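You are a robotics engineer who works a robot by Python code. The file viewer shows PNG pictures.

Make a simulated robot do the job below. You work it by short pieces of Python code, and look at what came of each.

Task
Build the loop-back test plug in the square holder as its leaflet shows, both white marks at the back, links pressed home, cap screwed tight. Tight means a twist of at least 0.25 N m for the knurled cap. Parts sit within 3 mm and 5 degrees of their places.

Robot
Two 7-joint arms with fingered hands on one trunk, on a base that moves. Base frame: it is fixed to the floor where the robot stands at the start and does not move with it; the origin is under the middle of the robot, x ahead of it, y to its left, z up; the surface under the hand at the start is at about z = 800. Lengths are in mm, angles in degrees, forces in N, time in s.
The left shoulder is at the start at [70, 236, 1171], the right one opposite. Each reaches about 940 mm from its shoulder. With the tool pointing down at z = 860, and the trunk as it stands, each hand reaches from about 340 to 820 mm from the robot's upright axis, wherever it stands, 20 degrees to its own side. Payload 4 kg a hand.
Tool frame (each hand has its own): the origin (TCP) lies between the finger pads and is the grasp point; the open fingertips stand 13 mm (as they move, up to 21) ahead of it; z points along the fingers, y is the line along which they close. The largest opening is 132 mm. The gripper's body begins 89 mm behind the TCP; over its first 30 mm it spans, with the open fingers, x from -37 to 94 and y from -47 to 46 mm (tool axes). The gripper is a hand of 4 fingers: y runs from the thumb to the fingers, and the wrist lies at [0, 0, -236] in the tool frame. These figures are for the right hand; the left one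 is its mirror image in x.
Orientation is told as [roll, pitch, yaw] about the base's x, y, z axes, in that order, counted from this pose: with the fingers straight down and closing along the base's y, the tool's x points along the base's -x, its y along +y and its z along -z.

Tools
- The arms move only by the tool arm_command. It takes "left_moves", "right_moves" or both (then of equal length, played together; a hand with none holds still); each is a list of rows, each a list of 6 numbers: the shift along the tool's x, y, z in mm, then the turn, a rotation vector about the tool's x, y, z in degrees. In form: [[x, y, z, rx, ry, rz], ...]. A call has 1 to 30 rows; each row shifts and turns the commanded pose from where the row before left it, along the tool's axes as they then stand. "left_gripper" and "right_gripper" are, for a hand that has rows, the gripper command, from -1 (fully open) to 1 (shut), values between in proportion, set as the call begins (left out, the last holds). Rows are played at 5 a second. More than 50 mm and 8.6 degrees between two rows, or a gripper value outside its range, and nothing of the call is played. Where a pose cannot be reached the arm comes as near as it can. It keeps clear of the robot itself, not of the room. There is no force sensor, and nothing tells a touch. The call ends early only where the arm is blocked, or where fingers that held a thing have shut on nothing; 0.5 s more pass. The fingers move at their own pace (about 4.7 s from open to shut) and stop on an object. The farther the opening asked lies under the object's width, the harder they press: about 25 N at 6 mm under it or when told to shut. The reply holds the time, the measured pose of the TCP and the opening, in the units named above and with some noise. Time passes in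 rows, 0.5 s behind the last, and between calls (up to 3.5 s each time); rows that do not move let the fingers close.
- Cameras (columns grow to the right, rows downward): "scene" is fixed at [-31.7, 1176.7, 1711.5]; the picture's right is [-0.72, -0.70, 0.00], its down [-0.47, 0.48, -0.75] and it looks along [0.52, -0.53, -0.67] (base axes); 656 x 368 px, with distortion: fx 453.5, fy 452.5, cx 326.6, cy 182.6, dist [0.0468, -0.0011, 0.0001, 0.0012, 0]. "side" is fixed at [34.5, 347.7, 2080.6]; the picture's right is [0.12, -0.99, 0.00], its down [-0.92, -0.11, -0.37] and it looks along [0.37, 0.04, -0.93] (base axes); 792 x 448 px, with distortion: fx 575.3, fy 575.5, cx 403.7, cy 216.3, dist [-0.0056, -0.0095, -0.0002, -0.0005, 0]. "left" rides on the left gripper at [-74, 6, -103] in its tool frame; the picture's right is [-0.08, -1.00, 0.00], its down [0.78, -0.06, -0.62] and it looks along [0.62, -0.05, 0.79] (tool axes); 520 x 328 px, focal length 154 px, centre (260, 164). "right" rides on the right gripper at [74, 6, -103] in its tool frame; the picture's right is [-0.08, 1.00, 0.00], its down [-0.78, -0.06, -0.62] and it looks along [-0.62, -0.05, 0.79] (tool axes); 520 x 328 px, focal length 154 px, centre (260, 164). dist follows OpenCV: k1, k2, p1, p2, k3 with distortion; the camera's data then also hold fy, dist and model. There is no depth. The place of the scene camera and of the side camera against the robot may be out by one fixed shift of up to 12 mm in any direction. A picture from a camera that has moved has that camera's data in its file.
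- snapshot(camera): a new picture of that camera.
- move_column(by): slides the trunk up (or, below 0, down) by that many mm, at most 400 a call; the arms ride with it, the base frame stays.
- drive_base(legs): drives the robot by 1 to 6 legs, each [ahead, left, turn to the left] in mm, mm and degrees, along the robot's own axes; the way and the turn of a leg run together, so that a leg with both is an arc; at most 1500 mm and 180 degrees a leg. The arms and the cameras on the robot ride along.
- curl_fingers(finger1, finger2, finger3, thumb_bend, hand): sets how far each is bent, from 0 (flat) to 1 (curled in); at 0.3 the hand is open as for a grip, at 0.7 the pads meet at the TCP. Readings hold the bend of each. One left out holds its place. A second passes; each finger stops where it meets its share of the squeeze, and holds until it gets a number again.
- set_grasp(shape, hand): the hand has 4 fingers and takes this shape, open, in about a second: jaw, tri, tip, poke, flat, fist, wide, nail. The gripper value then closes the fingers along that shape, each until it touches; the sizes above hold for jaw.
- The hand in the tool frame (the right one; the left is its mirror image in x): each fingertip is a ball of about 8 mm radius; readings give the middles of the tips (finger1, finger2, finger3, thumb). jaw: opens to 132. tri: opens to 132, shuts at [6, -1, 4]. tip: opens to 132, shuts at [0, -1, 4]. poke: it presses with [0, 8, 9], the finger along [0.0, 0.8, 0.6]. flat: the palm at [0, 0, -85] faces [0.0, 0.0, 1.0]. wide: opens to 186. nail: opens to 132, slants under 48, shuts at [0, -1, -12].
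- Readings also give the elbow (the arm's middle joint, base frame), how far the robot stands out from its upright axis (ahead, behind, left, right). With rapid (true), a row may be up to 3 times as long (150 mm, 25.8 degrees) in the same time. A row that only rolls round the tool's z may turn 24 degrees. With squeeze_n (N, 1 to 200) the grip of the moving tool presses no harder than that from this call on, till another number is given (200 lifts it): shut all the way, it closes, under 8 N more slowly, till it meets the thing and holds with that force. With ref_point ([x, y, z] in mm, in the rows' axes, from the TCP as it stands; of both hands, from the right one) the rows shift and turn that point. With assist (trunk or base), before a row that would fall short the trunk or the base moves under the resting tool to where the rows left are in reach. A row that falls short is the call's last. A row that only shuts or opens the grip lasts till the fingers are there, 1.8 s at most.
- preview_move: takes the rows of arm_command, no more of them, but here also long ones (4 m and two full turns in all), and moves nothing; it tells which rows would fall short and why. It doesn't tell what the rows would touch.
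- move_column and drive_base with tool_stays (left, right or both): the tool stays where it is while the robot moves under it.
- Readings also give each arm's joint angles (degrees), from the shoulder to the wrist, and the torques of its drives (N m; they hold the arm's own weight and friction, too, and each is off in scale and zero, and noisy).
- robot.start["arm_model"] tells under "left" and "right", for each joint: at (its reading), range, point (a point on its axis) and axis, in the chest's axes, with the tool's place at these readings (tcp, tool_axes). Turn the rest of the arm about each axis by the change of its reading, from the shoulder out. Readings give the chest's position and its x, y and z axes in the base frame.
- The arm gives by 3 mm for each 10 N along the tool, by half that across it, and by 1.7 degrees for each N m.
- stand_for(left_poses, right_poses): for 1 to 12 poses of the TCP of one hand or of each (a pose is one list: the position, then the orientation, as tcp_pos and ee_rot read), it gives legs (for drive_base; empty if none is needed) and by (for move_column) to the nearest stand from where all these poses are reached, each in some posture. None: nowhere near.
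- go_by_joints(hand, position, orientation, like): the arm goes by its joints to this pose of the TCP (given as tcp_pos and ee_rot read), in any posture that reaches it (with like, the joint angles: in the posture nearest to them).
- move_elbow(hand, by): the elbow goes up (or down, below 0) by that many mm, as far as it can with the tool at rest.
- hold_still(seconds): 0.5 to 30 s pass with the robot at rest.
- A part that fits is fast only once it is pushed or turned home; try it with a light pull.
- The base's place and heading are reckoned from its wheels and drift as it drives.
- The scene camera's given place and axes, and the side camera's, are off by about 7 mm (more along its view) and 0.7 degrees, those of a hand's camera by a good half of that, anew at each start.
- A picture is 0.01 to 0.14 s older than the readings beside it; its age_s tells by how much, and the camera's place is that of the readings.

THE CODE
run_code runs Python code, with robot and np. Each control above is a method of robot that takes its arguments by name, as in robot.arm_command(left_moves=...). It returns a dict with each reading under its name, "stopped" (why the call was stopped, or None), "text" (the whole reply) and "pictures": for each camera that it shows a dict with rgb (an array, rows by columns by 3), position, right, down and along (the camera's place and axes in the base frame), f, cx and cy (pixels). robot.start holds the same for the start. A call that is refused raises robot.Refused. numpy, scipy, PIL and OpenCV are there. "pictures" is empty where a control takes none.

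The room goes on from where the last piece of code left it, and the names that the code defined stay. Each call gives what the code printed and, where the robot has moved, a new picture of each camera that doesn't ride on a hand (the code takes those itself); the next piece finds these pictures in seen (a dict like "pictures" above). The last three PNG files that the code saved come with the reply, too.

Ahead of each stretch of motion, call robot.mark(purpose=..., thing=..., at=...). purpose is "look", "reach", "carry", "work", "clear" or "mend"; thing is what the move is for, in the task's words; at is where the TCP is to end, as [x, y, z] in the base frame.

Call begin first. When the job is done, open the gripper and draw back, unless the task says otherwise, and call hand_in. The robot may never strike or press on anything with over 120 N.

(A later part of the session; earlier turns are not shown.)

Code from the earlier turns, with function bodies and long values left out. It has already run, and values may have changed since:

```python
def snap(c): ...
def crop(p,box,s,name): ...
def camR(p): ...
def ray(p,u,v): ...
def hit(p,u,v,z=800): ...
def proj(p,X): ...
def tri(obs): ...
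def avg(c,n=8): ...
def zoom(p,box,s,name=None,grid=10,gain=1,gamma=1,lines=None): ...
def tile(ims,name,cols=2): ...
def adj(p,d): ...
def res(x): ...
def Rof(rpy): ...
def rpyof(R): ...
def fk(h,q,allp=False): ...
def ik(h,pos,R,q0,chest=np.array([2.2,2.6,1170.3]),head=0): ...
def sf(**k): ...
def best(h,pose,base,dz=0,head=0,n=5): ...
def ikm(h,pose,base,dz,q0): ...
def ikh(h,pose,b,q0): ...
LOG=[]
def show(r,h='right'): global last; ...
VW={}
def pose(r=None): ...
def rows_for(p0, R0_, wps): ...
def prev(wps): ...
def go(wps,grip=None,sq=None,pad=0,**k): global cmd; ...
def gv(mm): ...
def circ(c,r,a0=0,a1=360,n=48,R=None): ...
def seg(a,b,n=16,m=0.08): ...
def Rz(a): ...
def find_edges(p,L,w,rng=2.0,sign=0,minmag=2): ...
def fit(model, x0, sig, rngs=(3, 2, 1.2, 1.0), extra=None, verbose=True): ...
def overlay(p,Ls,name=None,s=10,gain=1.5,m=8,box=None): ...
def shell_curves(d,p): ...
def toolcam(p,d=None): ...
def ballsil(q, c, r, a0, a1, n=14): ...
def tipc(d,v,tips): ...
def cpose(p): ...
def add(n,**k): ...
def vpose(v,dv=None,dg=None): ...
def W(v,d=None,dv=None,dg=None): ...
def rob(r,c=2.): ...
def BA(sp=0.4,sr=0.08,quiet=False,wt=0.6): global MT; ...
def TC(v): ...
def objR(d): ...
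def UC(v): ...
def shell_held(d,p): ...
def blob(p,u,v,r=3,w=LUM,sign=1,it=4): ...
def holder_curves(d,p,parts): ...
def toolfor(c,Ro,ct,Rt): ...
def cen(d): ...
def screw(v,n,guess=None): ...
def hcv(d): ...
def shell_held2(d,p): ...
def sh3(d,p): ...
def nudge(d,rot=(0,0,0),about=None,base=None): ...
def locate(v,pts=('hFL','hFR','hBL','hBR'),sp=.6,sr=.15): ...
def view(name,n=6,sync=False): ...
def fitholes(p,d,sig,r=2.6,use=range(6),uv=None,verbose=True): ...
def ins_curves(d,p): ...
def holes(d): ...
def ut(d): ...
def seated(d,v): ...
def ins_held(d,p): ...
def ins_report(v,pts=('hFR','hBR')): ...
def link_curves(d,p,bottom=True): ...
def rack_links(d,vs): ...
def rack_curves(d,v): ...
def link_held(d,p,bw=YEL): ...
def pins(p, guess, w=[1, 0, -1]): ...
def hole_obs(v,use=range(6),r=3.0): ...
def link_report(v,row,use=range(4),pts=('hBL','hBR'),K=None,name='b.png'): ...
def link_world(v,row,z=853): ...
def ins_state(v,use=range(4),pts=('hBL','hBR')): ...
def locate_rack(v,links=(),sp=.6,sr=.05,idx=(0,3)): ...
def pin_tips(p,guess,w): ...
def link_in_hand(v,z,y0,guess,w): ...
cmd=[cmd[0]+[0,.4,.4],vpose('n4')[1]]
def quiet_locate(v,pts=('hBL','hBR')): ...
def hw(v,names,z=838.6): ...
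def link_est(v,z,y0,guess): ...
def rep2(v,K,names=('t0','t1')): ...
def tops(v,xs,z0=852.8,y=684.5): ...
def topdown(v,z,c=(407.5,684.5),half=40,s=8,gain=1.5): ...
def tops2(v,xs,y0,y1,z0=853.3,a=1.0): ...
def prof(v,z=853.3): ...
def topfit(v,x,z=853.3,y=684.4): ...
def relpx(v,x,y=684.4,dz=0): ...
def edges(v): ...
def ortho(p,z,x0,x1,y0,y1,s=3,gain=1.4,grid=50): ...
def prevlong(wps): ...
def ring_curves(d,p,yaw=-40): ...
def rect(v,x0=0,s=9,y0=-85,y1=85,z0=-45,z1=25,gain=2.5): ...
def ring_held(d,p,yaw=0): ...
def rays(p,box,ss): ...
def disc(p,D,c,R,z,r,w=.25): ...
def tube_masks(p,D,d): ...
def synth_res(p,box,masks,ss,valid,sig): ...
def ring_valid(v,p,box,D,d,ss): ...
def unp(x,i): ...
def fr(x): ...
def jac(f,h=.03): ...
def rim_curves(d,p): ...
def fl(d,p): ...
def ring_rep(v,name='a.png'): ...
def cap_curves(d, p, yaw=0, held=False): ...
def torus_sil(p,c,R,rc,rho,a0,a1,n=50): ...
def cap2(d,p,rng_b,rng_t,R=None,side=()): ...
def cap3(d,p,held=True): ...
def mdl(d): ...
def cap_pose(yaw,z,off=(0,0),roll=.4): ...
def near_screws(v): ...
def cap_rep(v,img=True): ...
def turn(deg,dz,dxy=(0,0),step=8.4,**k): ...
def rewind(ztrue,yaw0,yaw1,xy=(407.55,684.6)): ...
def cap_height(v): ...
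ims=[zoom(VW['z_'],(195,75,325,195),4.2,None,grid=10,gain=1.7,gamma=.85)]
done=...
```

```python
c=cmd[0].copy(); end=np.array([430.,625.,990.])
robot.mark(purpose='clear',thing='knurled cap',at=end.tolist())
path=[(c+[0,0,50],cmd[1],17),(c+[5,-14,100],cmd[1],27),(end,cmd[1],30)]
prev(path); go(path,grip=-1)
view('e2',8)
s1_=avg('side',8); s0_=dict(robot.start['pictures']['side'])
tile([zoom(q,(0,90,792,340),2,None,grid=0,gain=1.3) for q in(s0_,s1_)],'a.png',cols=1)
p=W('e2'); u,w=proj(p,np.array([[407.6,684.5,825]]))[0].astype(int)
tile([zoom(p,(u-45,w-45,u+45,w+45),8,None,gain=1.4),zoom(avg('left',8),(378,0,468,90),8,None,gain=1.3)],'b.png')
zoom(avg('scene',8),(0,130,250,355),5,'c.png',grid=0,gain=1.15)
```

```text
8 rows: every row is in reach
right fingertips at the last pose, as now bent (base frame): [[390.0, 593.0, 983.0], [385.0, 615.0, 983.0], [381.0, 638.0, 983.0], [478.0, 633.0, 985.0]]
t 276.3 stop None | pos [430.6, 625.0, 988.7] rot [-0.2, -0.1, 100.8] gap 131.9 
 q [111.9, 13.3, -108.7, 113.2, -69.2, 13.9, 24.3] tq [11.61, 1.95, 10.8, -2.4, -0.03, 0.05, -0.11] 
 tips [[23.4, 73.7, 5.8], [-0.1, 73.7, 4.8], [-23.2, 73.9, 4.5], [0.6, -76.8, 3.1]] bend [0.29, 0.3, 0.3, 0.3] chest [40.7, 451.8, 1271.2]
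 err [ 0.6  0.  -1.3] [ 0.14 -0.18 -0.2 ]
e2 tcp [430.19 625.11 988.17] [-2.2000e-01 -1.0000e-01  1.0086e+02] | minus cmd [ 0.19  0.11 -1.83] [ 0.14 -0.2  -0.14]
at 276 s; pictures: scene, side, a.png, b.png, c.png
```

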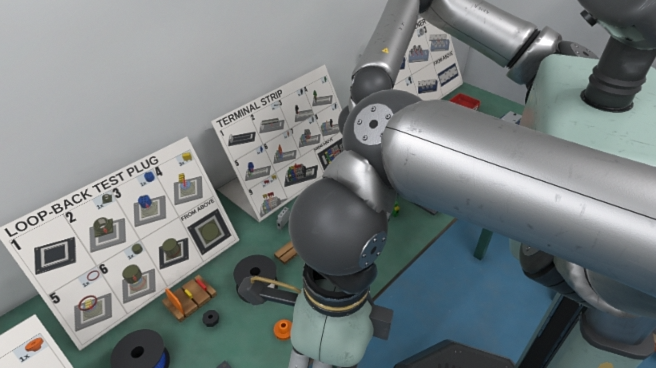

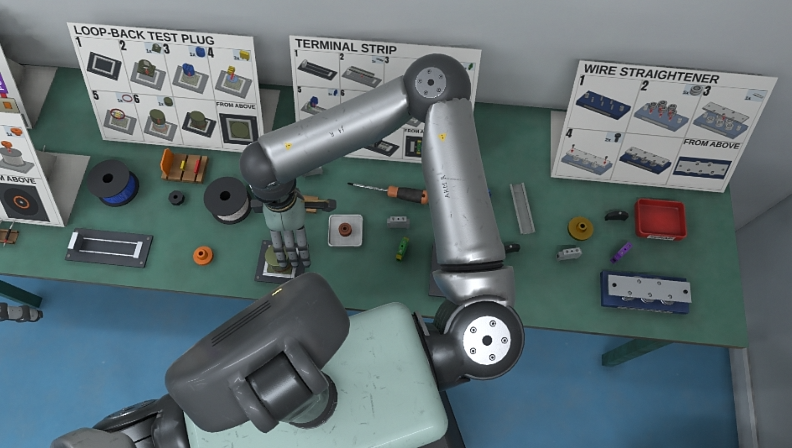

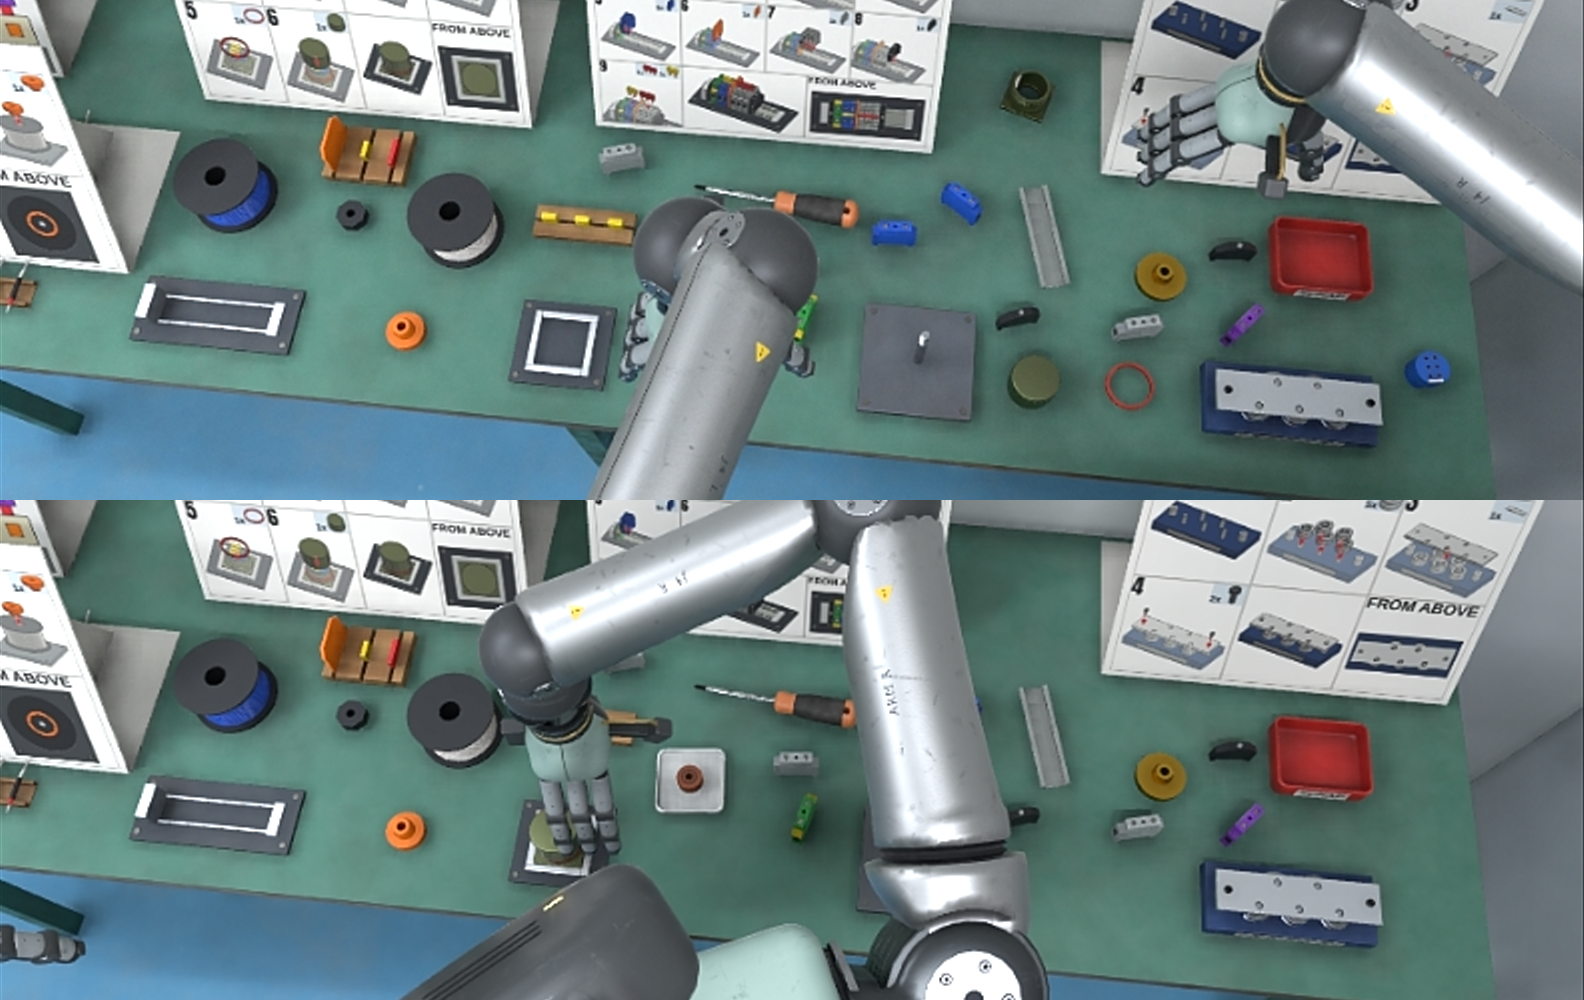

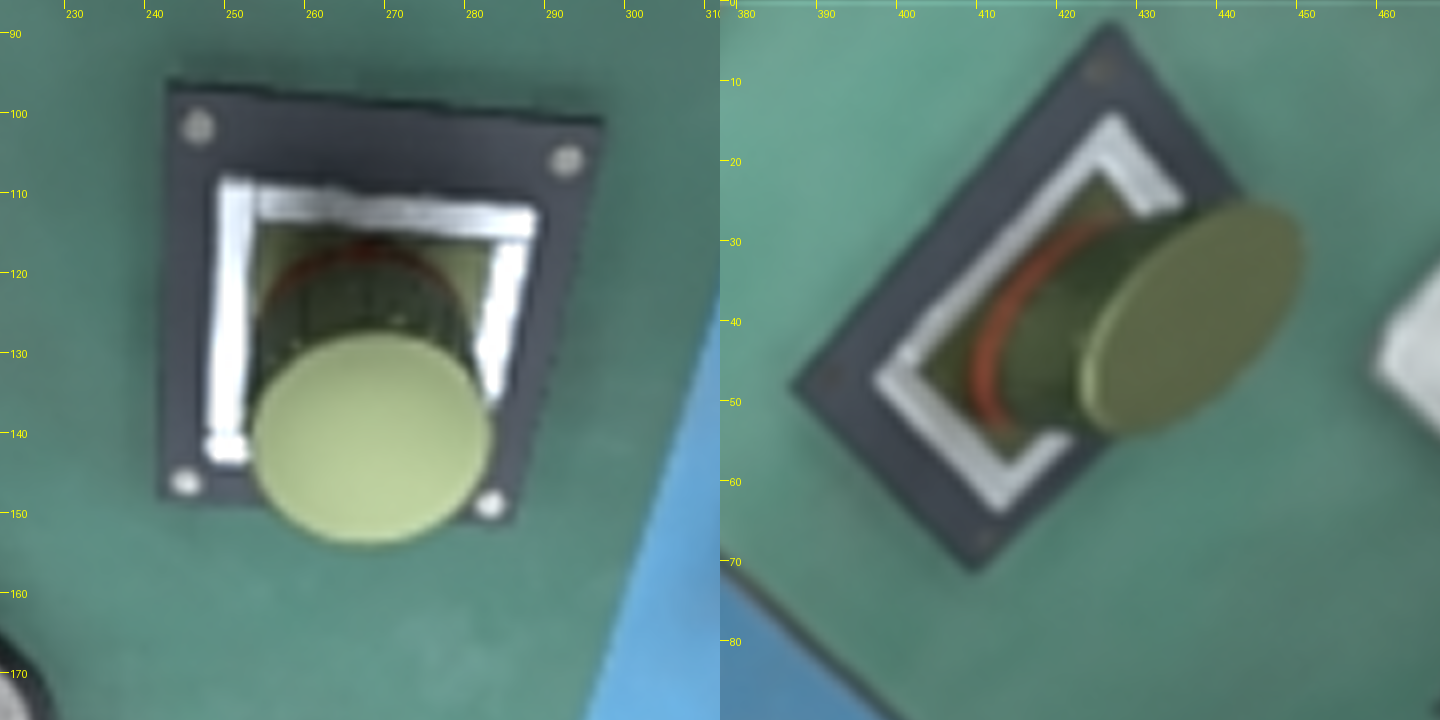

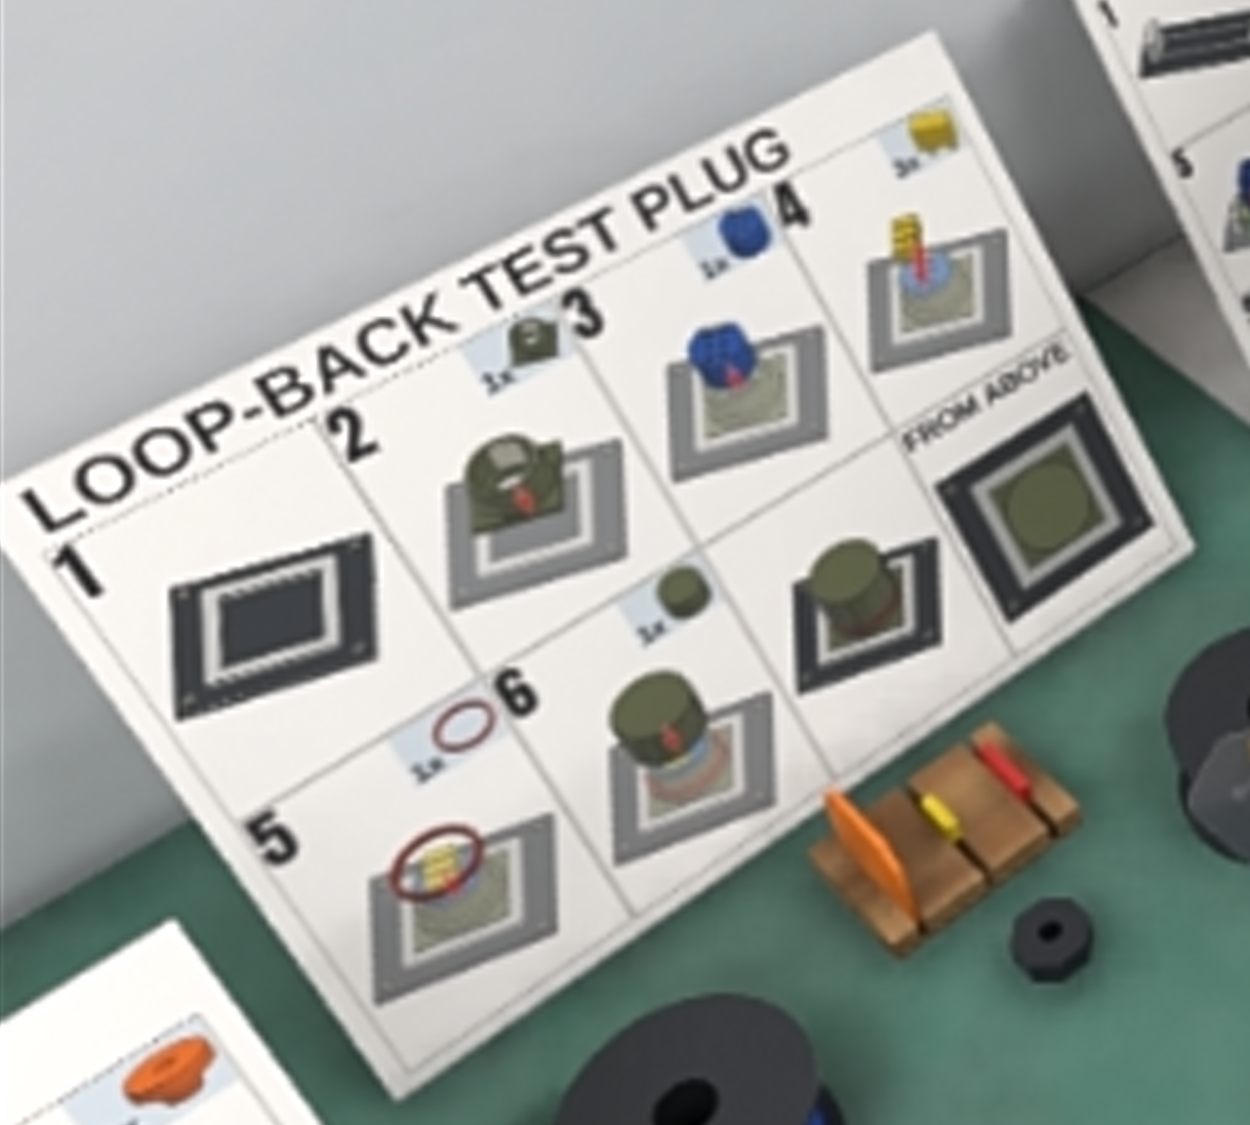

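Request:
hand_in()

```text
Handed in.
```

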